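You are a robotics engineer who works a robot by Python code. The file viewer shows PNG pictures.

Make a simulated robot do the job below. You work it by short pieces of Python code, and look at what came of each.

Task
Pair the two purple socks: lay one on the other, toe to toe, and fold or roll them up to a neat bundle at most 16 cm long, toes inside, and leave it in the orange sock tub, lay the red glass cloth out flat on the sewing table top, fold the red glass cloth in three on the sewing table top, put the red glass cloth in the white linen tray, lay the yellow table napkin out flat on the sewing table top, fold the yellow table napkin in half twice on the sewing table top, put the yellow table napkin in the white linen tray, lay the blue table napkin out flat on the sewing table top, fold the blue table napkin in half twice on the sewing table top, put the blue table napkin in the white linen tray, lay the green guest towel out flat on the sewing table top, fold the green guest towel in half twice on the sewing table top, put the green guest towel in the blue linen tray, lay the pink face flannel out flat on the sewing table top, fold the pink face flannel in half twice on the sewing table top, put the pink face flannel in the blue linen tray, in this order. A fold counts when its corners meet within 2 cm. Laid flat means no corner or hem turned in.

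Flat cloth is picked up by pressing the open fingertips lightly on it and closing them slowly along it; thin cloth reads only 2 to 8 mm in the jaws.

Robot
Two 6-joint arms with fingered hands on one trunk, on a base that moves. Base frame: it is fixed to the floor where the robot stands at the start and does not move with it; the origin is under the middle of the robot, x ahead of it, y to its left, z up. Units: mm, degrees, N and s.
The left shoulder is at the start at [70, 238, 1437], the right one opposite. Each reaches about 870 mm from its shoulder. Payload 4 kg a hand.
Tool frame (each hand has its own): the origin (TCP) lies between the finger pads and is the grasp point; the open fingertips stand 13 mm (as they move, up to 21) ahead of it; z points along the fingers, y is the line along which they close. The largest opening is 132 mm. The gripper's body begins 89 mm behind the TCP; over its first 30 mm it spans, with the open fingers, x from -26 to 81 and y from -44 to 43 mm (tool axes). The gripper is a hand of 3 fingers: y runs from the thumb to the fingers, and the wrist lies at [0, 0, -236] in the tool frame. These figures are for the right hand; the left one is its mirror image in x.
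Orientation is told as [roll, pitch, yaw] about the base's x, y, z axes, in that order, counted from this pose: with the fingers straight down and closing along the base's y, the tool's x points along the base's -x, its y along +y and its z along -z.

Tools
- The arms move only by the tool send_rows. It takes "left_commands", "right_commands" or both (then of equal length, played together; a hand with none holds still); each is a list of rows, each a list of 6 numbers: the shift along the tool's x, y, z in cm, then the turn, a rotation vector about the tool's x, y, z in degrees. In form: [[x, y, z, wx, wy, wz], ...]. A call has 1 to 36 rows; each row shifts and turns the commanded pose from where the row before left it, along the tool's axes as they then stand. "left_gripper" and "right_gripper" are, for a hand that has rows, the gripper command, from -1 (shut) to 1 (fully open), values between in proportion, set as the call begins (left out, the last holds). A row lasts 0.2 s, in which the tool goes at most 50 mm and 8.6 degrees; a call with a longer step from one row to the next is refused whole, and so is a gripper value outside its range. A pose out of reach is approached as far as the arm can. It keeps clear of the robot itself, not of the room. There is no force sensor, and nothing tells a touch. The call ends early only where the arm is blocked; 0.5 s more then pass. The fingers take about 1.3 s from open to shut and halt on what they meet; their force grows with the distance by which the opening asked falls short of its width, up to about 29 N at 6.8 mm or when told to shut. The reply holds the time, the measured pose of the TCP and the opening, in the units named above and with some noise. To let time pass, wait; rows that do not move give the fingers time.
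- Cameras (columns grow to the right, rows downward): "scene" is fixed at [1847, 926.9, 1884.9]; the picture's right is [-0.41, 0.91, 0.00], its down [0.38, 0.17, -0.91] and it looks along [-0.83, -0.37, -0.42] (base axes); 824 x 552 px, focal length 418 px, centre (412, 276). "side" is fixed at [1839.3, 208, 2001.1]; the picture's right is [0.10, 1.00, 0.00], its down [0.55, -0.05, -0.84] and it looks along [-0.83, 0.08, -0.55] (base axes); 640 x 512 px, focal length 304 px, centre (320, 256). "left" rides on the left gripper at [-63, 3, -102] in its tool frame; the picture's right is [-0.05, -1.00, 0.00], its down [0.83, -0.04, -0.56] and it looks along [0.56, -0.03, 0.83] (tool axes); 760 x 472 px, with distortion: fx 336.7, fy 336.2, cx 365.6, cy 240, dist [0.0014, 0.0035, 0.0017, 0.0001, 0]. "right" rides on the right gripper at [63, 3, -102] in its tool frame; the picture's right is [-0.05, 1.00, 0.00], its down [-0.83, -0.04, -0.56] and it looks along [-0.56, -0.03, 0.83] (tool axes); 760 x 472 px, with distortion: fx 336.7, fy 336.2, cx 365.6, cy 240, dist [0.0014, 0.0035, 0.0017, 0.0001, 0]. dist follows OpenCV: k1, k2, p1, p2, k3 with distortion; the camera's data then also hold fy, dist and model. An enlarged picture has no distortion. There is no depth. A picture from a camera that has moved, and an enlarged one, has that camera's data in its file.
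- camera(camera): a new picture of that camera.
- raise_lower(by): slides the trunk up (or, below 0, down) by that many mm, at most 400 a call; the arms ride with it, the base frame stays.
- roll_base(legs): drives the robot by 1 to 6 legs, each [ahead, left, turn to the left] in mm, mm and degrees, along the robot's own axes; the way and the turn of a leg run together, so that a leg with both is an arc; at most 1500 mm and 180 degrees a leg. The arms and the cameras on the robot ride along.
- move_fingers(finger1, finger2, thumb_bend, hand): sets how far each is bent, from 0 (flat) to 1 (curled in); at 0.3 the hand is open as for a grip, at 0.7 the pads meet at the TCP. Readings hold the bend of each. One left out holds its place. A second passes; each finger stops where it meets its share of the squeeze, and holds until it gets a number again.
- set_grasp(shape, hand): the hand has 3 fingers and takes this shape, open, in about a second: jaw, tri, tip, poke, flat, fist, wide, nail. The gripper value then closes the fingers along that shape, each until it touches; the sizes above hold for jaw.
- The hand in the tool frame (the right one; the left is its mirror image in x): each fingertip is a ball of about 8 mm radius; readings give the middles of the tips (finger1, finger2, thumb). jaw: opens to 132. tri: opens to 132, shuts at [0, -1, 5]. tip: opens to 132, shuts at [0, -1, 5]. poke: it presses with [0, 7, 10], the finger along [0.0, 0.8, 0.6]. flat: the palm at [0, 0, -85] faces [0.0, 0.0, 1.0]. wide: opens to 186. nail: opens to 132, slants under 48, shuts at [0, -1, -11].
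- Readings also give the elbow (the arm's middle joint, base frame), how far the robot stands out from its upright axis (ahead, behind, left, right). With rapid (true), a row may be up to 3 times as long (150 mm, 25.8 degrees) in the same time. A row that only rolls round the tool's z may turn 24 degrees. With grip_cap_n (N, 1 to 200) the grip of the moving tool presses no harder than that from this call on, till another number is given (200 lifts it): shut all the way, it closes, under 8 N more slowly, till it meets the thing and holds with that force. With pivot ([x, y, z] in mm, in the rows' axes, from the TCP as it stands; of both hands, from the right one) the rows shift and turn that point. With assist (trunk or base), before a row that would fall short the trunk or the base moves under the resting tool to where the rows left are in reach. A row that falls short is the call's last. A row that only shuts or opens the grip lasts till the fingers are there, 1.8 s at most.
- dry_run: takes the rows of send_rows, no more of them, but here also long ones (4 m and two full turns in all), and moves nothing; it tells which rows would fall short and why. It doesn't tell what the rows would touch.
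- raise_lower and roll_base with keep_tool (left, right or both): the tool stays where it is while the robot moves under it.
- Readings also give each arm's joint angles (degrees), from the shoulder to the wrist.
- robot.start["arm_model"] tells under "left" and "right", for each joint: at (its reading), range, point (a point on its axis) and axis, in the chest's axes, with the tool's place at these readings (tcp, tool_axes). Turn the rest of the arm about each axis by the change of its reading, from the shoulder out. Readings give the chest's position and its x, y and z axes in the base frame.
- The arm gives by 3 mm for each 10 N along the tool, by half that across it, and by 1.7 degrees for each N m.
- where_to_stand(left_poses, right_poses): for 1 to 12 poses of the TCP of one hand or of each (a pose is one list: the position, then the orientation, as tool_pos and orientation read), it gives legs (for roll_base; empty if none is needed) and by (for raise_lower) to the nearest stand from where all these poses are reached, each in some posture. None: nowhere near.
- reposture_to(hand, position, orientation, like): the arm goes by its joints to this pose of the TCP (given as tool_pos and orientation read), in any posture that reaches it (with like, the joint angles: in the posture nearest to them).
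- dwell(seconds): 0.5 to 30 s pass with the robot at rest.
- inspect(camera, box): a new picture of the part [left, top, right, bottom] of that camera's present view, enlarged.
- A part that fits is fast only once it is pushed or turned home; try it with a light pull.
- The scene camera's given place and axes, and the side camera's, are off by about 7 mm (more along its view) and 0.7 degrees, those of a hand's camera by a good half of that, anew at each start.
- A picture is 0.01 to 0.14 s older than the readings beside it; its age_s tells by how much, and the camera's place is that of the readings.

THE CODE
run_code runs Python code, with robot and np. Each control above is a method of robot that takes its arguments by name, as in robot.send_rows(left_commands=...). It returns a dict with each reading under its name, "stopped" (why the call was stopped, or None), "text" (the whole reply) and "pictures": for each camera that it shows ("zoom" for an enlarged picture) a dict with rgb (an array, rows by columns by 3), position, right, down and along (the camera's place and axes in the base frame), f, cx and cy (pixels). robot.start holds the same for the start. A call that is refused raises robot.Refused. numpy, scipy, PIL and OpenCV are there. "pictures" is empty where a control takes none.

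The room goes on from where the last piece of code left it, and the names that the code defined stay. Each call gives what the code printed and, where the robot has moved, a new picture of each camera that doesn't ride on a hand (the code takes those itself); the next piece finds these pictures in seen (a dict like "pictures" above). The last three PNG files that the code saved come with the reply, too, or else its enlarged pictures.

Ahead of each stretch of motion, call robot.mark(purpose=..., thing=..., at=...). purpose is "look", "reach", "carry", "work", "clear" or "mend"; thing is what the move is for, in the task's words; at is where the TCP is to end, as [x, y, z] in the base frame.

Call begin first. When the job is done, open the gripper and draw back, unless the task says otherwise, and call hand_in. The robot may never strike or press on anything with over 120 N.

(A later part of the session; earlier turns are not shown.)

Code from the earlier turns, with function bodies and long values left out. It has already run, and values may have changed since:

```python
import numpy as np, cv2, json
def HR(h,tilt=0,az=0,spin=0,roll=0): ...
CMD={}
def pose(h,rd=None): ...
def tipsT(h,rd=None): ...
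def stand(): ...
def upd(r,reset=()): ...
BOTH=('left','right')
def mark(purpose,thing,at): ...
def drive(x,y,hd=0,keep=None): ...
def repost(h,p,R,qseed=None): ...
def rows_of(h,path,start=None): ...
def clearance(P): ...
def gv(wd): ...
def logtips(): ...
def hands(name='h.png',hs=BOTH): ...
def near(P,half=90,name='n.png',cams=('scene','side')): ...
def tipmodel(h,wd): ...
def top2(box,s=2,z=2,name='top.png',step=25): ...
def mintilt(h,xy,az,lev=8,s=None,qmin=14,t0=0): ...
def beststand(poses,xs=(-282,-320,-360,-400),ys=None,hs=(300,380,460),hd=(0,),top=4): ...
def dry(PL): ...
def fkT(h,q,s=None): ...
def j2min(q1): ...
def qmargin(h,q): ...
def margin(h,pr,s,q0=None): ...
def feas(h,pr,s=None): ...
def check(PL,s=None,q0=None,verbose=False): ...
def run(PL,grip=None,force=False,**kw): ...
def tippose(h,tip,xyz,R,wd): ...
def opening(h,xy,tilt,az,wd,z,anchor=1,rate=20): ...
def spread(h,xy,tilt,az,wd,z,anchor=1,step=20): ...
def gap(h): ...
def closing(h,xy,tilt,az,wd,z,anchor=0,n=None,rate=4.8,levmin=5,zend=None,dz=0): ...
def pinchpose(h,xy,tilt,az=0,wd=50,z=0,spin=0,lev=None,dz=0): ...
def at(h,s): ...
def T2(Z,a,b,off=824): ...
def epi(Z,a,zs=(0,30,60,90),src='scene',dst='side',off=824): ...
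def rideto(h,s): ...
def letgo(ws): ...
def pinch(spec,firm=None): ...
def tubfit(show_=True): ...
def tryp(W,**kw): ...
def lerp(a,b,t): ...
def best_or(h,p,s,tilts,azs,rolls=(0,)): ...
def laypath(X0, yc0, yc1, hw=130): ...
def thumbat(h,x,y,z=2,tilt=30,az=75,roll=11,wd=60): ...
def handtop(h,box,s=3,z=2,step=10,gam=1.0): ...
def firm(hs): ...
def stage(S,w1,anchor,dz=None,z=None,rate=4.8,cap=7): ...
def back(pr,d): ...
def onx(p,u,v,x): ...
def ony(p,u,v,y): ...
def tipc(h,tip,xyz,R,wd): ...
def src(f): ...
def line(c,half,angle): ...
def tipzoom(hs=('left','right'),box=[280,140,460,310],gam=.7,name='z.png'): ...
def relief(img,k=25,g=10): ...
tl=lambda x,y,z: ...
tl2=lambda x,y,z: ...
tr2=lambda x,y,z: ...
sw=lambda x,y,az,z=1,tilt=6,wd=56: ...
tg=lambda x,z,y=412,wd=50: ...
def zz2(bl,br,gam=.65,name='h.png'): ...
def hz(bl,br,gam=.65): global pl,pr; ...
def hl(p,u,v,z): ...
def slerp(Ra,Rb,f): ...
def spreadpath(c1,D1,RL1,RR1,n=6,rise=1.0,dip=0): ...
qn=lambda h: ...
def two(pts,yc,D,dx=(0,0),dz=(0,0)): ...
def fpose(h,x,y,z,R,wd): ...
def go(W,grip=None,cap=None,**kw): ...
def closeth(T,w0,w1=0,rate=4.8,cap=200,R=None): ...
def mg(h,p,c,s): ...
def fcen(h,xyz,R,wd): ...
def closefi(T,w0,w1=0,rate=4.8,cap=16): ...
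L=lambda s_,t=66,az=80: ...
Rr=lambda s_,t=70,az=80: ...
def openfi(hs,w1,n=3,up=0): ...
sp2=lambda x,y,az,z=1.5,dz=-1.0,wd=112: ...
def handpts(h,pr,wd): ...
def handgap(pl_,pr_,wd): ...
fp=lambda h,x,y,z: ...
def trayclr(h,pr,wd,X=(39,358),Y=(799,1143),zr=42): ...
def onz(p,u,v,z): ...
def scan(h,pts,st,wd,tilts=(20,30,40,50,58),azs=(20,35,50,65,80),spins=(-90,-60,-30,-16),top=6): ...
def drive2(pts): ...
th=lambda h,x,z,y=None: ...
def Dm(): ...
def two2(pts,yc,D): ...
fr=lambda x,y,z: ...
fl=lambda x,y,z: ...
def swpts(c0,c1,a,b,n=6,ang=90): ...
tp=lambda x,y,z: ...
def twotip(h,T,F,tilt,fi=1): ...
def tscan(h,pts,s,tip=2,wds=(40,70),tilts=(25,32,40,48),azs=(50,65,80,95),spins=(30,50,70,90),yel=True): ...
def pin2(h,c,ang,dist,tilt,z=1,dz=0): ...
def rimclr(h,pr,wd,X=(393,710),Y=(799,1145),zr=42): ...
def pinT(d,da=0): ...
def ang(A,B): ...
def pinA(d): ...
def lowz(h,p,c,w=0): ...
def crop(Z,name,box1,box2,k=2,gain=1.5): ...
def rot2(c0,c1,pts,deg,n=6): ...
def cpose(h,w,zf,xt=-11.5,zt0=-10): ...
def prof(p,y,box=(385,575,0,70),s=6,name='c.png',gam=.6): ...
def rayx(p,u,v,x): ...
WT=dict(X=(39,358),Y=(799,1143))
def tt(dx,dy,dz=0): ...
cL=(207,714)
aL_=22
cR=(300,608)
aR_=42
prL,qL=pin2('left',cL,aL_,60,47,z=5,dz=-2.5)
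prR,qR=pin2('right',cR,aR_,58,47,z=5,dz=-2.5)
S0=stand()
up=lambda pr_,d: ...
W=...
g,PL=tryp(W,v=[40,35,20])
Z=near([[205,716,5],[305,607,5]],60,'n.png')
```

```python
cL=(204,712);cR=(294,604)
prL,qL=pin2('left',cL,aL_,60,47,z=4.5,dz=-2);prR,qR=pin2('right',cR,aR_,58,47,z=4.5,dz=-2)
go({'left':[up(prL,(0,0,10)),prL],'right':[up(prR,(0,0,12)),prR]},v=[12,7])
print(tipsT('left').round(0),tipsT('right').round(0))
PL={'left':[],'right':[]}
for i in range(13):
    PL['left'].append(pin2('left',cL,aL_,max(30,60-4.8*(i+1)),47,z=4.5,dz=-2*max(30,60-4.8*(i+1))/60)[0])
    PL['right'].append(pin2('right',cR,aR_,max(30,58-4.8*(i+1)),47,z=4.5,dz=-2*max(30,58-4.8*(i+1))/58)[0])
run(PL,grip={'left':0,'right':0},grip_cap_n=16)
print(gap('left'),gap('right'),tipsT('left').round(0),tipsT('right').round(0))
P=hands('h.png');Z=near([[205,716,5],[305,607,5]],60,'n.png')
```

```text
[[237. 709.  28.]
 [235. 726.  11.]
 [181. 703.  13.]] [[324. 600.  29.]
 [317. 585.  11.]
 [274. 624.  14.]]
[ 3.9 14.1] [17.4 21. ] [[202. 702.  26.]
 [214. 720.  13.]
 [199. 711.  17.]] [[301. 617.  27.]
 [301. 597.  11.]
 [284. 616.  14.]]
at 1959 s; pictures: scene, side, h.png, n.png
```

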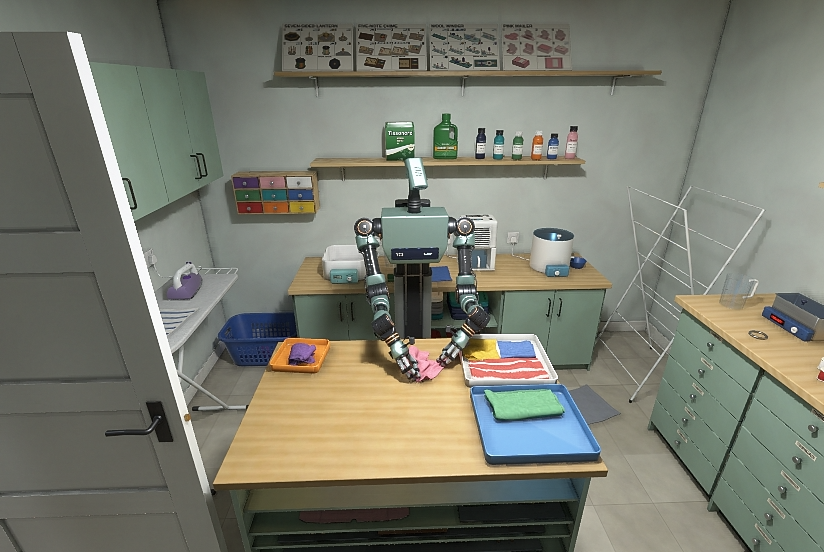

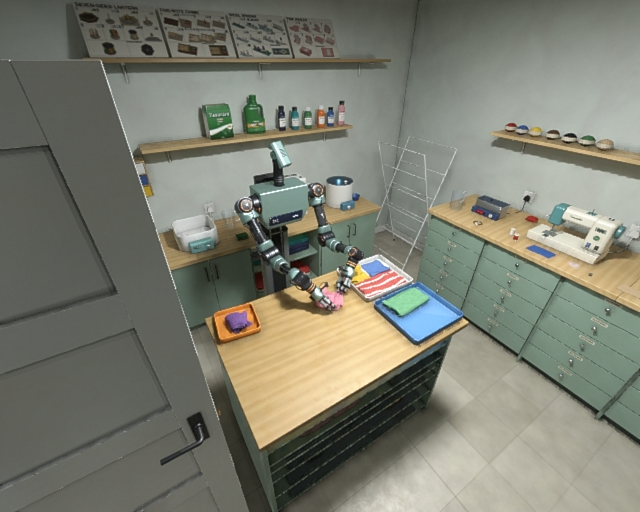

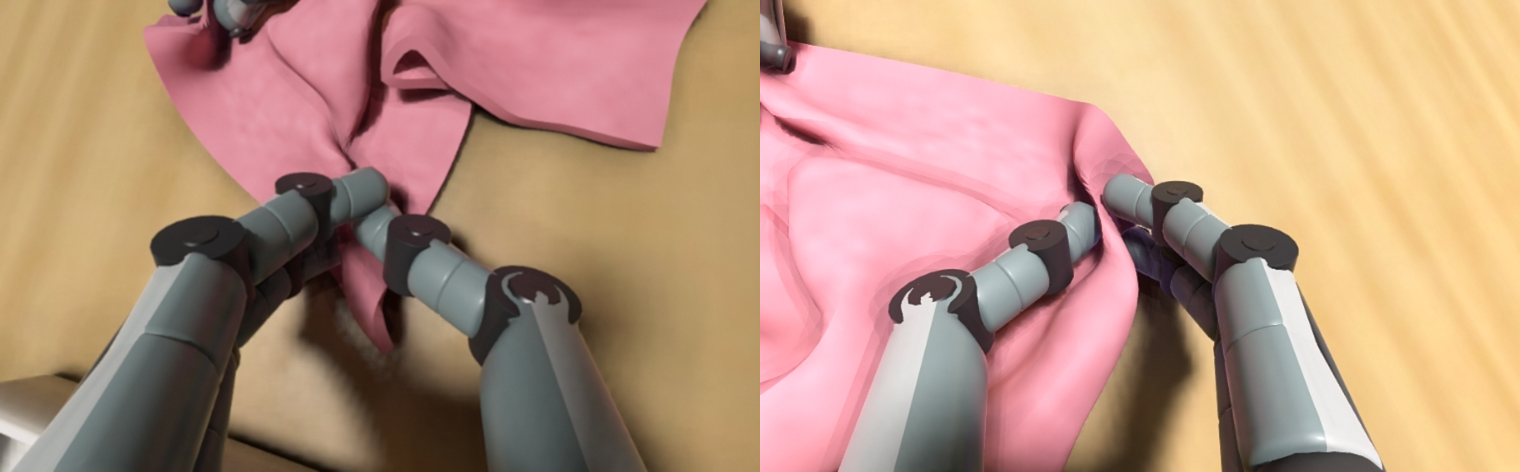

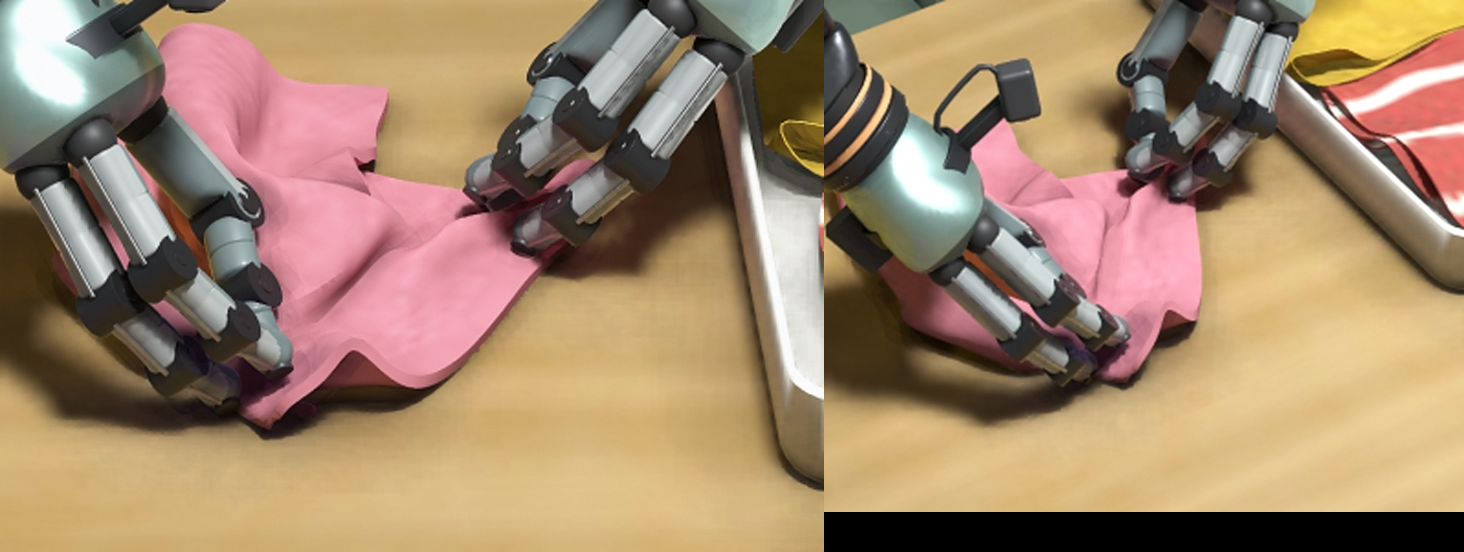

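```python
for a in (25,35,45,55): print(a,mg('right',(190,548,250),(50,a,10),stand()),mg('right',(215,440,25),(50,a,10),(-450,520,0,418)),mg('right',(40,440,200),(50,a,10),(-450,520,0,418)))
for a in (70,80,90,100): print(a,mg('left',(190,708,250),(50,a,10),stand()),mg('left',(215,600,25),(50,a,10),(-450,520,0,418)),mg('left',(40,600,200),(50,a,10),(-450,520,0,418)))
pL,RL0=CMD['left'];pR,RR0=CMD['right']
W={'left':[(pL+[0,0,30],RL0),(np.array([200,708,130.]),HR('left',50,75,10)),(np.array([190,706,265.]),HR('left',52,82,12))],
   'right':[(pR+[0,0,30],RR0),(np.array([255,578,130.]),HR('right',50,48,10)),(np.array([190,552,265.]),HR('right',52,48,12))]}
mark('work','pink face flannel: lift to lay flat',W['left'][-1][0])
go(W,v=[12,25,30])
upd(robot.dwell(seconds=.5),BOTH)
print(gap('left'),gap('right'))
P=hands('h.png');Z=near([[190,706,265],[190,552,20]],70,'n.png')
```

```text
25 -40 -6 -192
35 -6 4 -69
45 10 14 -10
55 10 22 8
70 7 28 8
80 4 18 4
90 0 -12 -2
100 -22 -43 -33
[ 5.4 16.2] [17.4 19.2]
at 1964 s; pictures: scene, side, h.png, n.png
```

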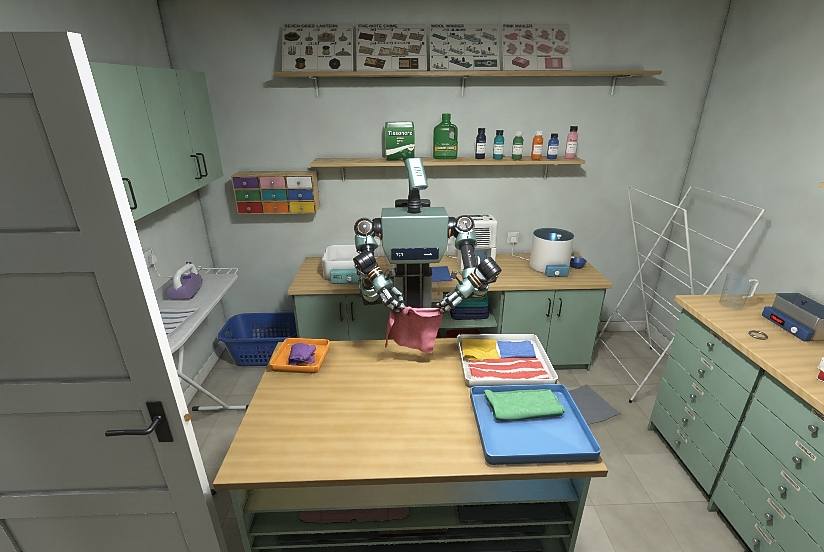

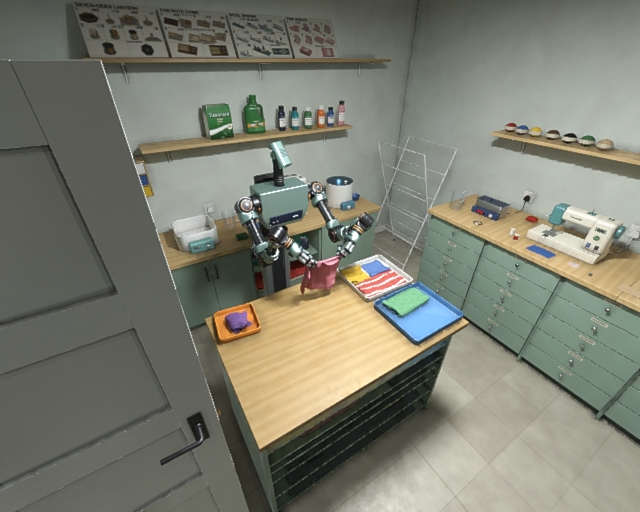

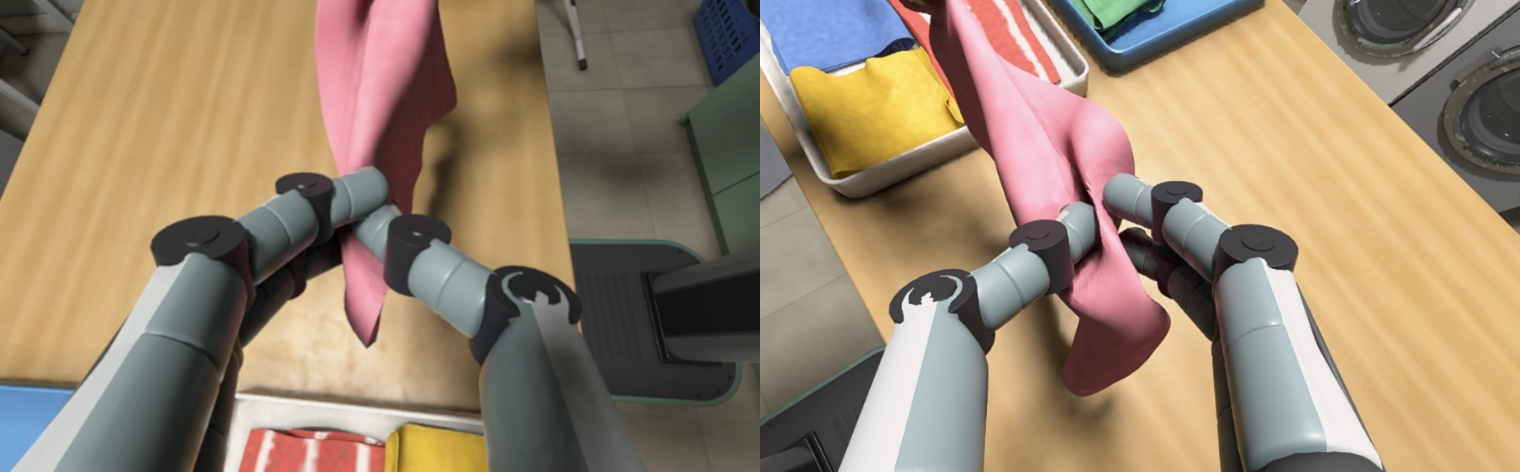

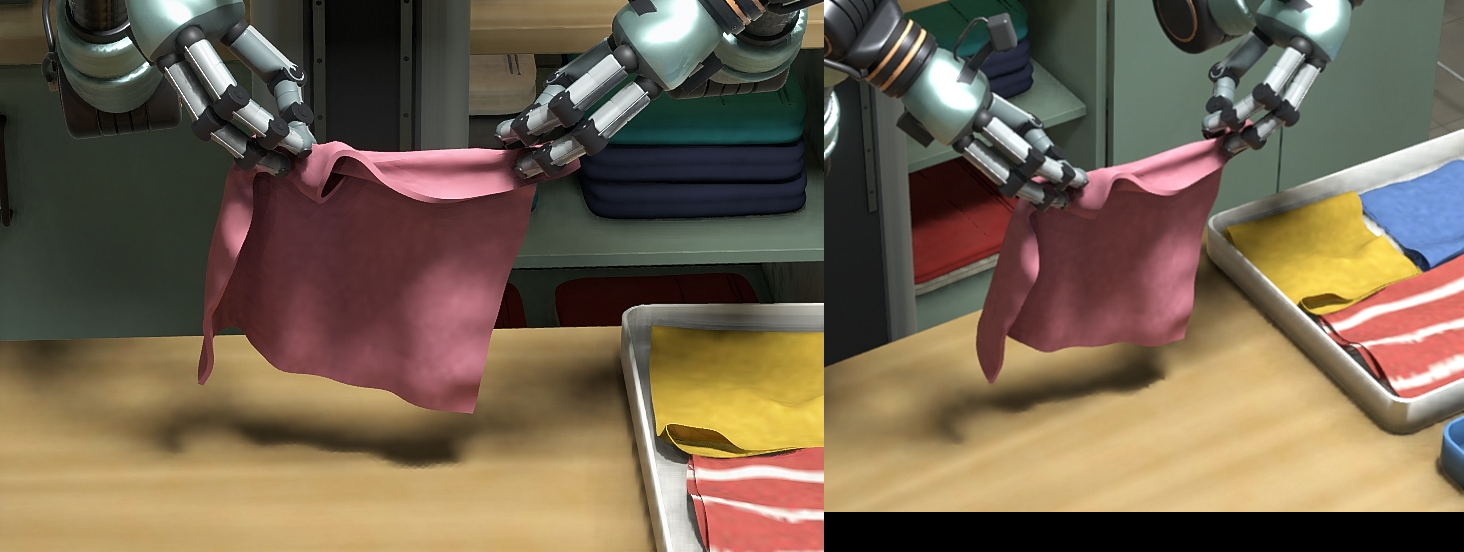

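```python
print(T2(Z,(473,413),(1186,337)),T2(Z,(203,385),(993,383)),T2(Z,(579,167),(1250,130)),T2(Z,(322,203),(1100,220)))
print(pose('left')[0],pose('right')[0])
for bx in (-394,-420,-450,-480):
    s=(bx,520,0,418)
    print(bx,[[mg('left',(x,598,z),a,s) for a in ((52,70,12),(55,65,30),(60,62,45))] for x,z in ((255,230),(200,150),(120,80),(50,30))], mg('left',(-14,620,-4),(60,76,62,8),s))
```

```text
(array([191.5, 676.7,  53.8]), [0.4, 0.4]) (array([173.1, 490. ,  70.2]), [0.2, 0.2]) (array([176. , 746.8, 240. ]), [1.7, 1.7]) (array([210.9, 573. , 234.3]), [0.6, 0.6])
[191.3 707.1 265. ] [189.2 554.  265.6]
-394 [[16, 21, 26], [19, 24, 27], [23, 21, 21], [18, 17, 17]] 18
-420 [[19, 23, 28], [21, 26, 31], [24, 24, 24], [21, 20, 20]] 21
-450 [[22, 26, 31], [23, 28, 32], [25, 25, 27], [25, 23, 23]] 23
-480 [[22, 28, 31], [26, 30, 35], [27, 27, 27], [25, 25, 27]] 24
at 1964 s; pictures: none, as the robot has not moved
```

```python
mark('work','pink face flannel: lay flat',[50,612,30])
drive(-394,535,0)
for h in BOTH: CMD[h]=pose(h)
print(stand(),CMD['left'][0],CMD['right'][0])
yc=(CMD['left'][0][1]+CMD['right'][0][1])/2;D=CMD['left'][0][1]-CMD['right'][0][1];print(yc,D)
W=two([(250,232,(52,76,14),(52,48,14)),(226,200,(53,74,18),(53,50,18)),(170,148,(55,72,24),(55,52,24)),(120,98,(57,70,30),(57,54,30)),(82,60,(58,68,34),(58,56,34))],yc,D+2,dx=(-4,6),dz=(3,-3))
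go(W,v=[30,20,22,22,18])
print(gap('left'),gap('right'))
top2((-40,360,330,720),2.4,4,'top.png',25);Z=near([[60,yc+100,30],[250,yc-120,5]],60,'n.png')
```

```text
(np.float64(-390.1635076882278), np.float64(534.1106039655253), -0.48999999999999844, np.float64(417.29999999999995)) [195.4 606.1 263.3] [191.7 451.4 266.5]
528.7536622439883 154.77137236085804
[ 3.5 14.3] [17.9 19.7]
at 1970 s; pictures: scene, side, top.png, n.png
```

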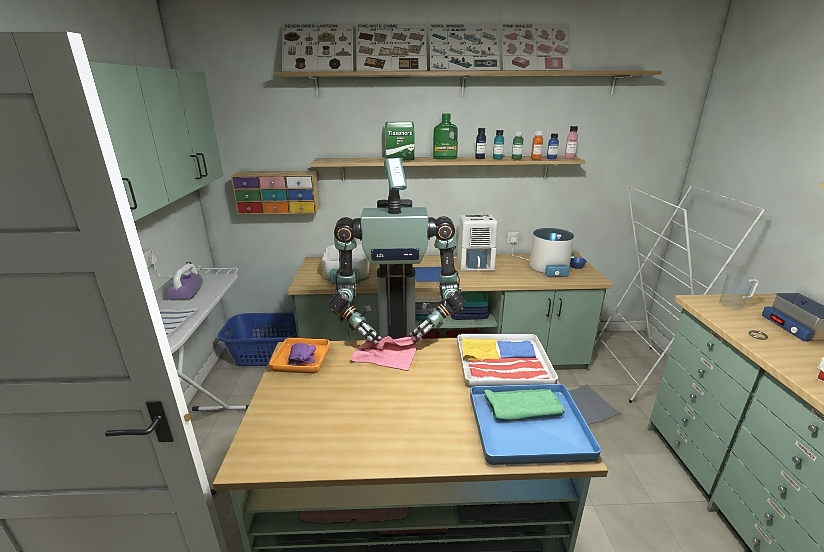

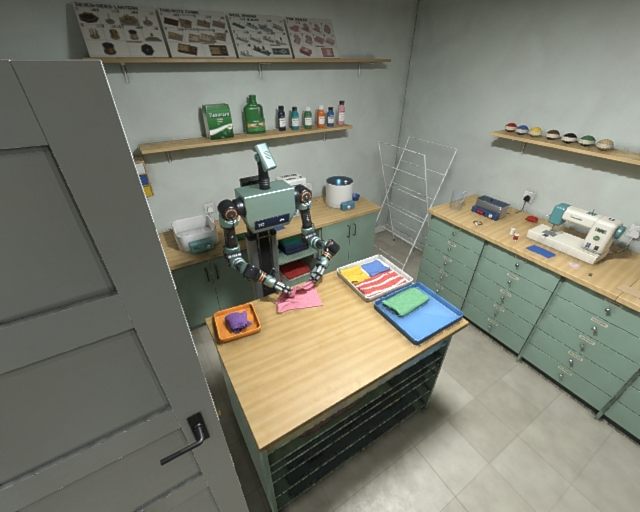

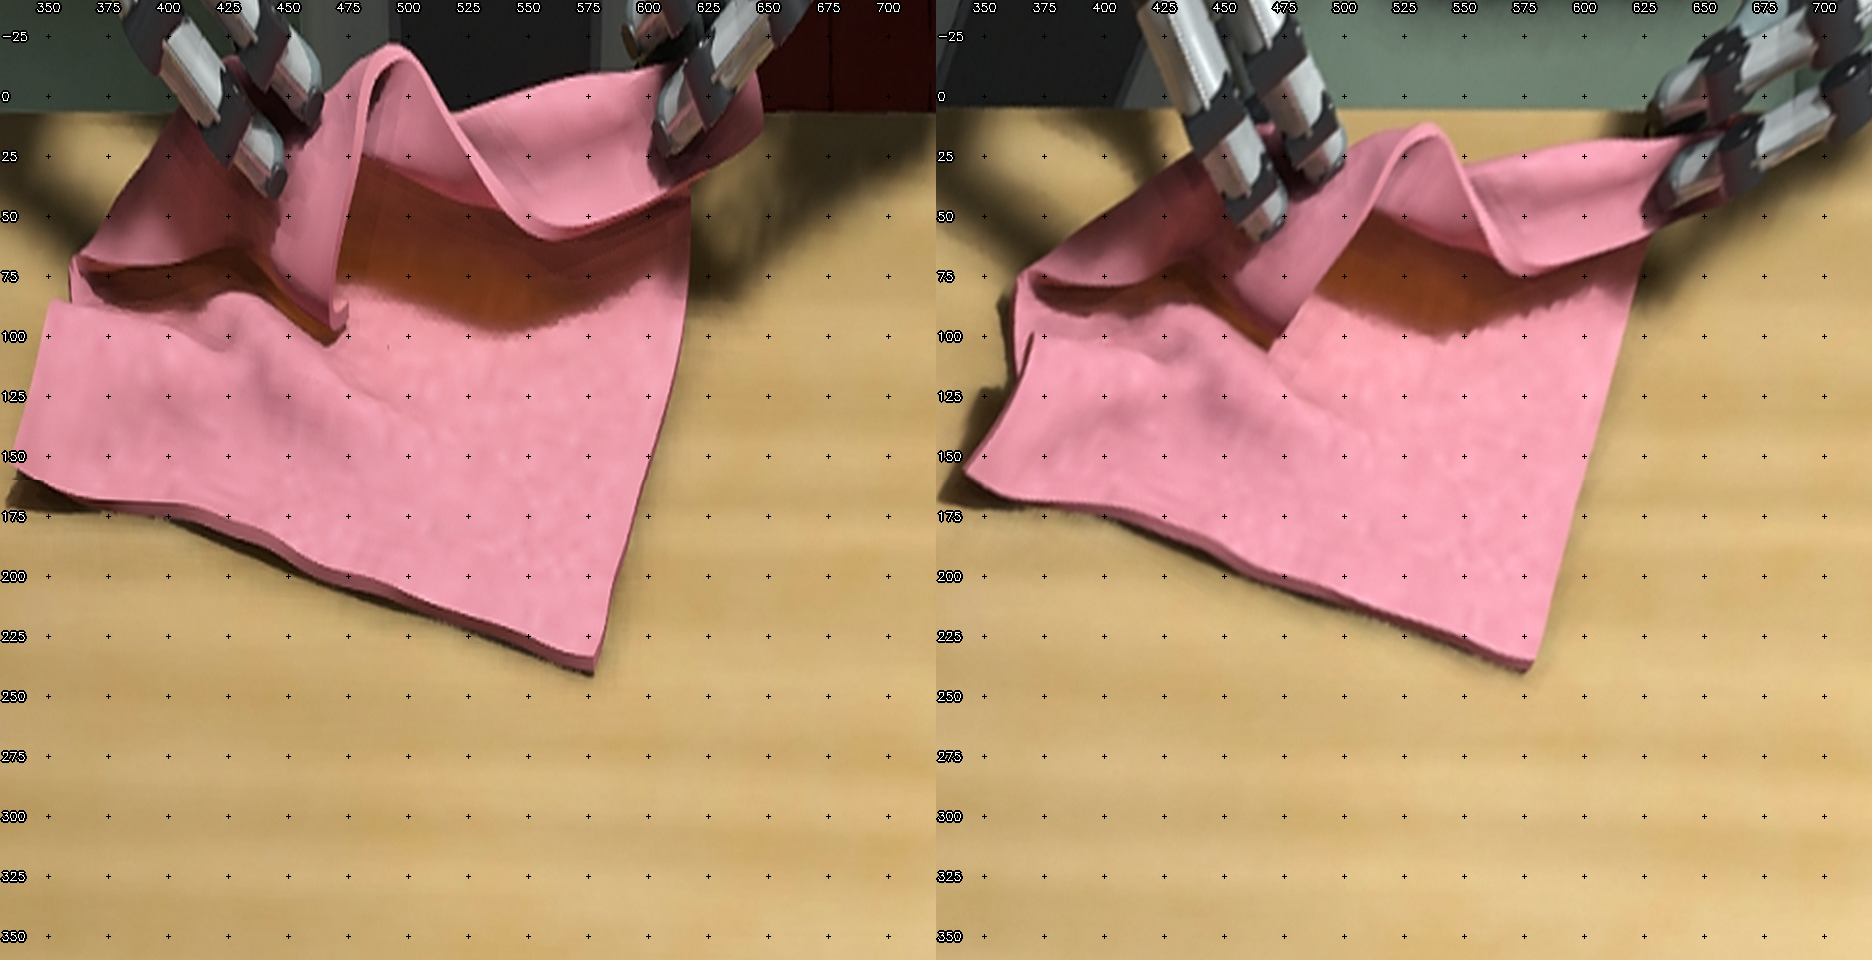

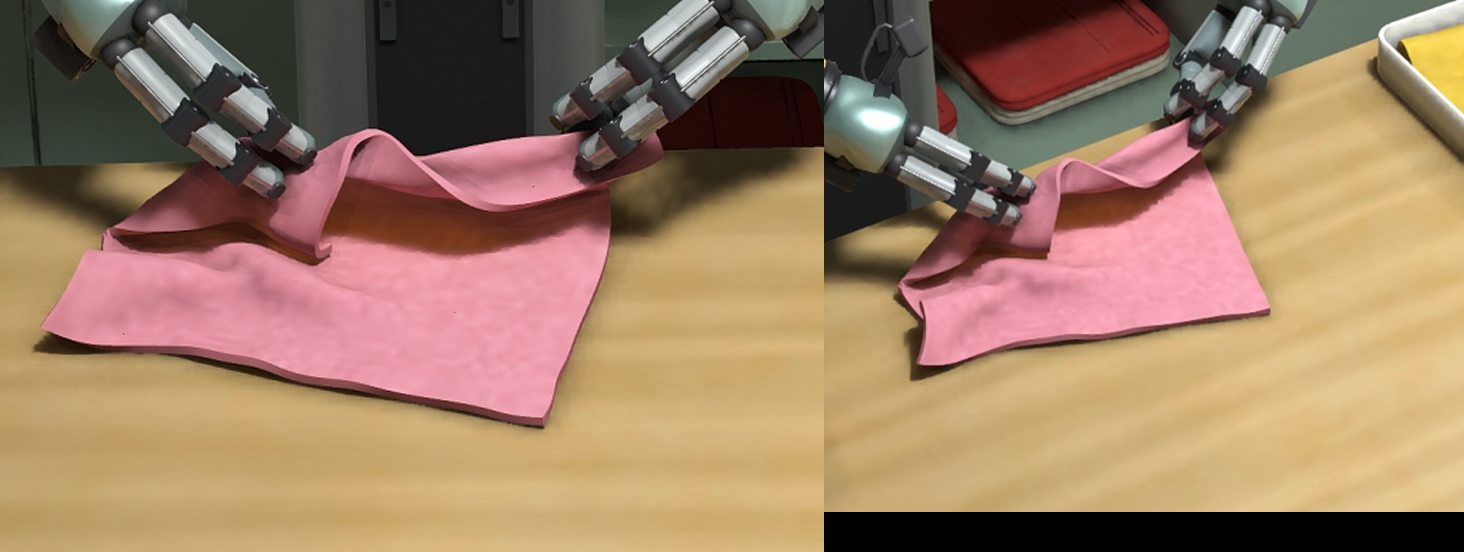

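```python
W={'left':[(np.array([165,606,165.]),HR('left',55,72,24)),(np.array([255,608,245.]),HR('left',52,76,14)),(np.array([283,610,258.]),HR('left',52,76,14))],
   'right':[(np.array([170,453,145.]),HR('right',55,52,22)),(np.array([260,457,212.]),HR('right',52,46,12)),(np.array([290,459,222.]),HR('right',52,44,12))]}
mark('mend','pink face flannel: lay flat again',W['left'][-1][0])
go(W,v=[28,30,22])
upd(robot.dwell(seconds=.5),BOTH)
print(gap('left'),gap('right'))
Z=near([[283,610,258],[283,440,20]],70,'n.png')
```

```text
[ 4.8 15.6] [16.8 19.1]
at 1974 s; pictures: scene, side, n.png
```

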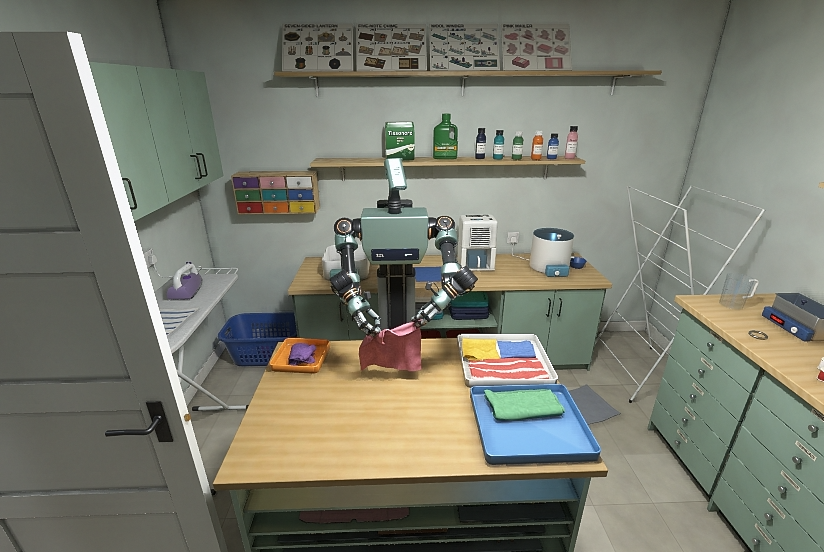

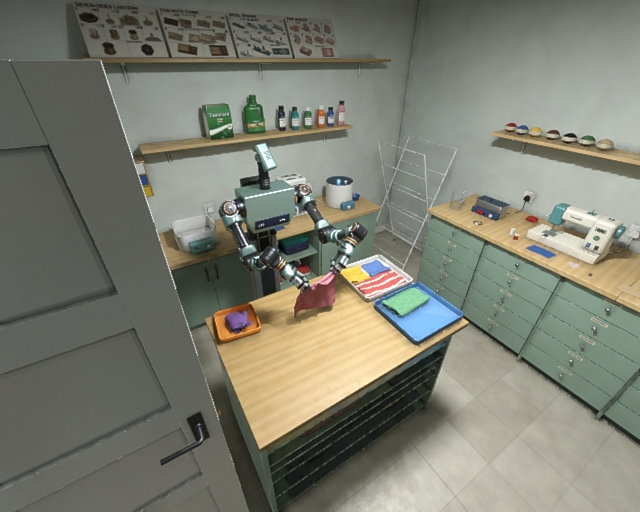

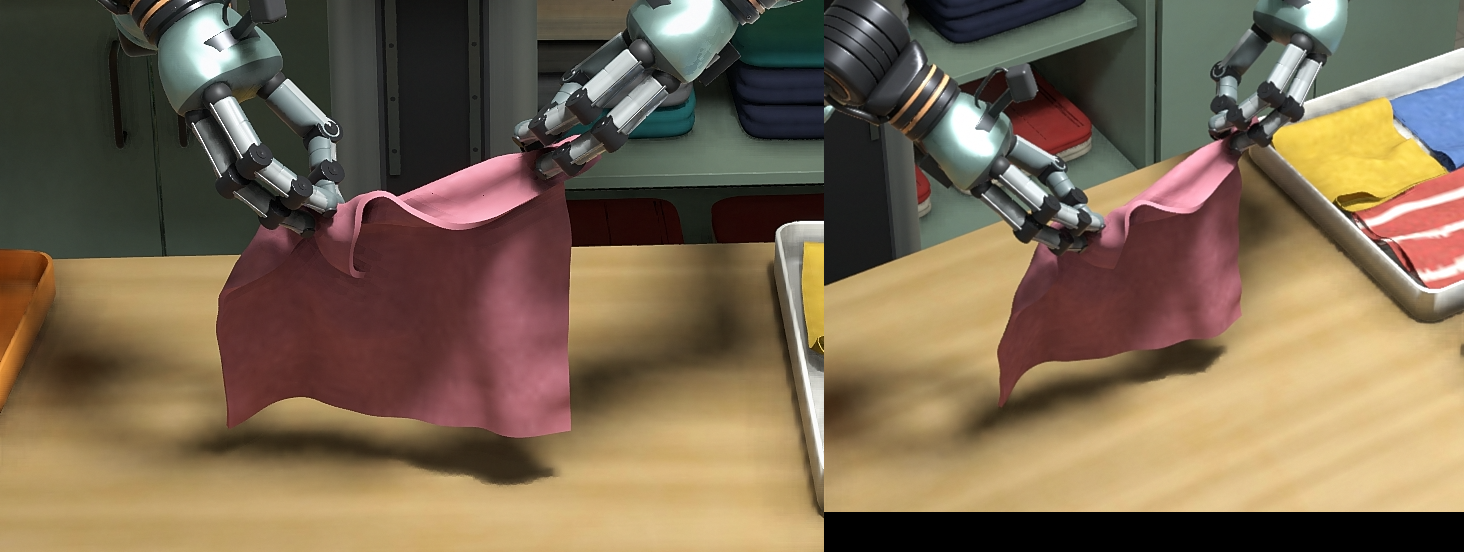

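```python
print(T2(Z,(570,430),(1241,315)),T2(Z,(229,427),(1002,406)),T2(Z,(300,397),(1050,361)),T2(Z,(358,276),(1115,268)))
P=hands('h.png')
```

```text
(array([284.4, 627.5,  37.6]), [3.0, 3.0]) (array([261.4, 391. ,  28.2]), [1.0, 1.0]) (array([257.6, 441.6,  51. ]), [2.7, 2.7]) (array([297.9, 485.2, 172. ]), [0.4, 0.4])
at 1977 s; pictures: h.png
```

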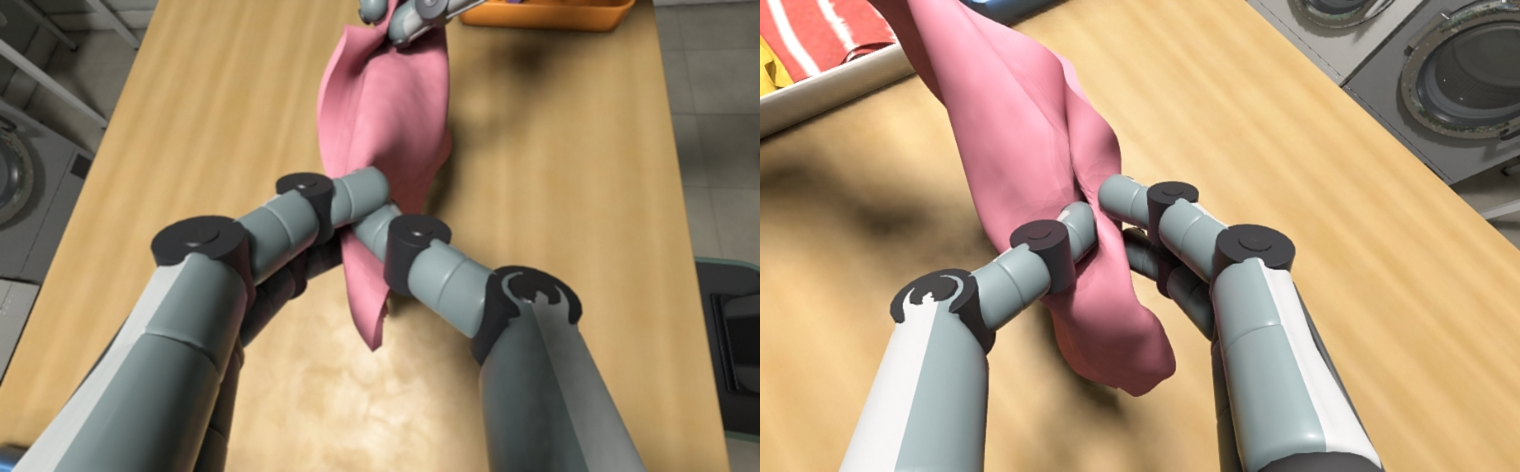

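```python
Lp=[(292,230,(52,76,14)),(264,198,(53,74,18)),(200,145,(55,72,24)),(140,95,(57,70,30)),(88,54,(58,68,34)),(50,32,(58,66,36))]
Rp=[(320,200,(52,42,12)),(288,168,(53,44,14)),(226,122,(55,46,20)),(168,82,(57,48,26)),(120,50,(58,50,32)),(84,32,(58,52,36))]
W={'left':[(np.array([x,610,z],float),HR('left',*a)) for x,z,a in Lp],'right':[(np.array([x,458,z],float),HR('right',*a)) for x,z,a in Rp]}
mark('work','pink face flannel: lay flat',W['left'][-1][0])
go(W,v=[18,18,22,22,18,12])
print(gap('left'),gap('right'))
top2((-40,340,330,700),2.4,4,'top.png',25);Z=near([[60,630,30],[250,400,5]],60,'n.png')
```

```text
[ 3.9 14.7] [16.8 17.8]
at 1982 s; pictures: scene, side, top.png, n.png
```

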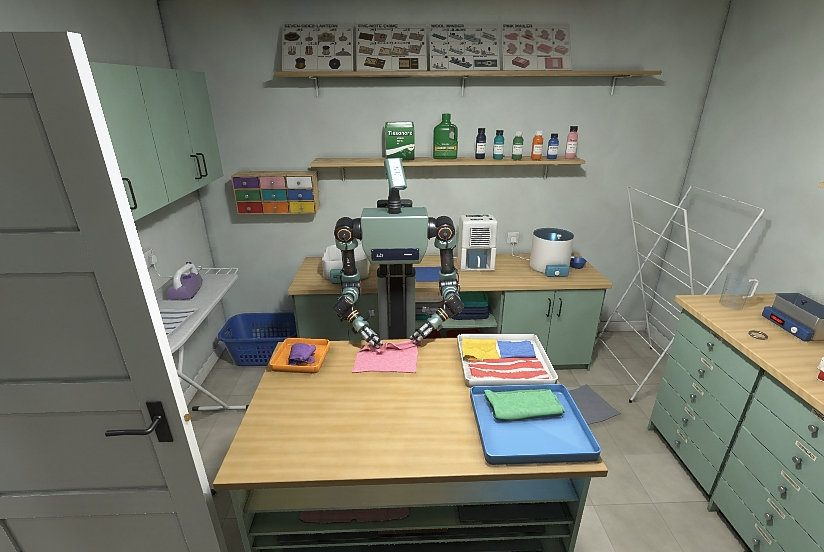

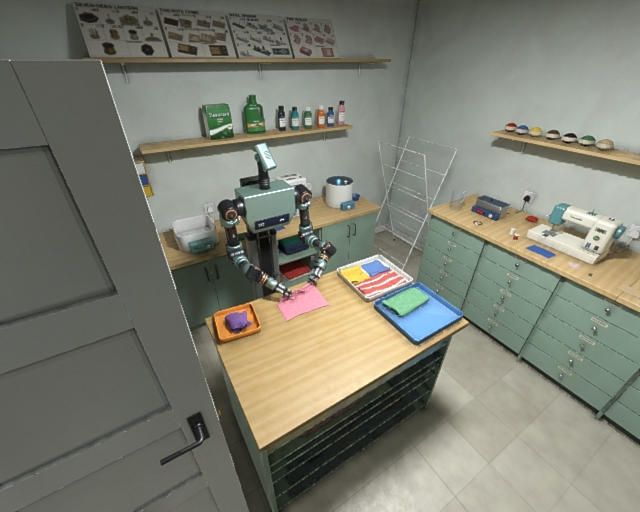

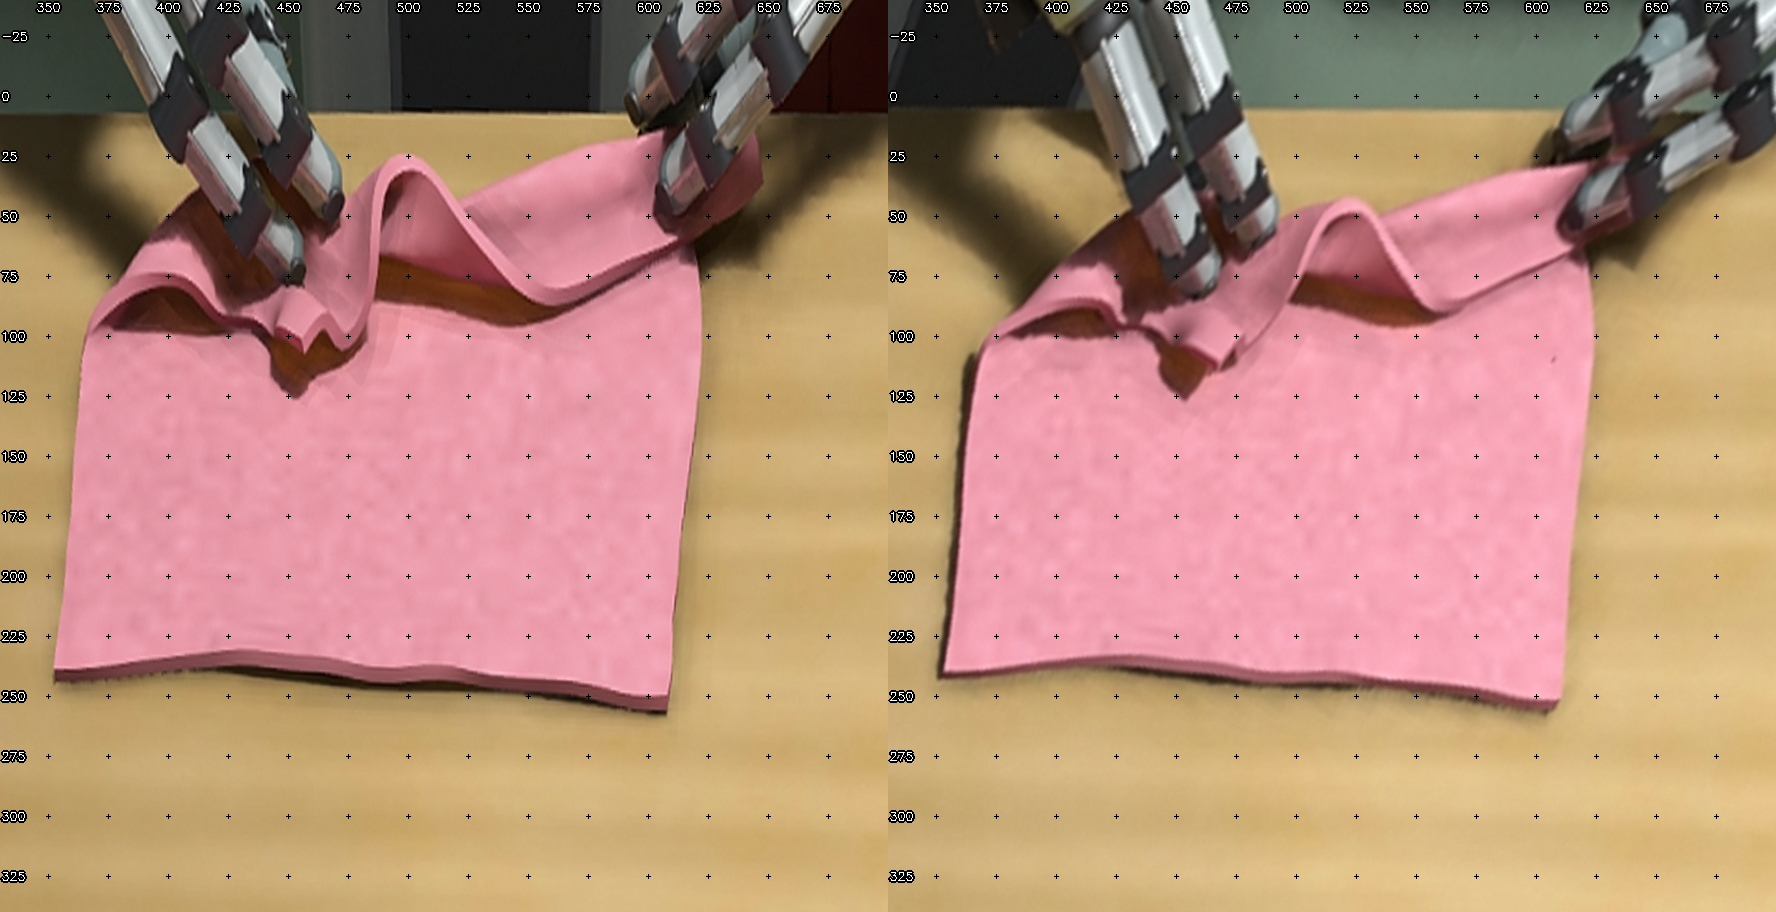

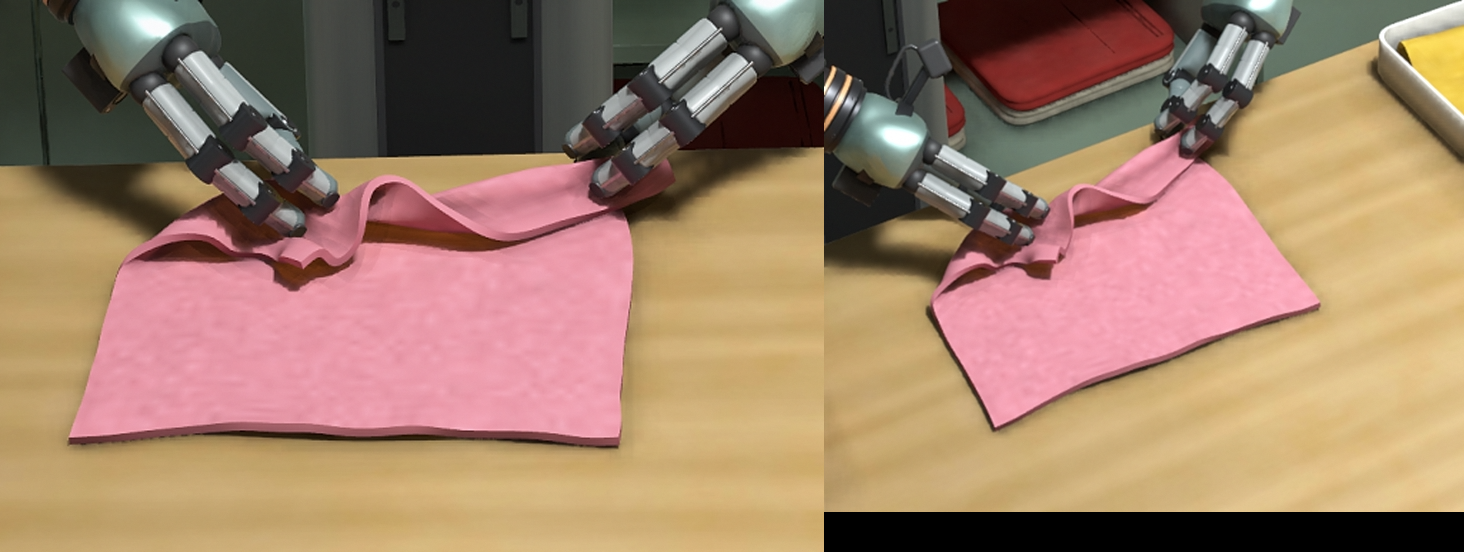

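```python
mark('clear','pink face flannel',[10,650,110])
openfi(BOTH,52,up=3)
pL,RL0=CMD['left'];pR,RR0=CMD['right']
W={'left':[(pL+[-22,18,22],RL0),(np.array([5,655,115.]),HR('left',57,72,15))],'right':[(pR+[-30,-26,26],RR0),(np.array([5,385,130.]),HR('right',57,62,15))]}
go(W,v=[20,30])
upd(robot.dwell(seconds=1),BOTH)
top2((-60,320,310,680),2.4,4,'top.png',25);Z=near([[20,630,30],[250,380,5]],60,'n.png')
```

```text
at 1986 s; pictures: scene, side, top.png, n.png
```

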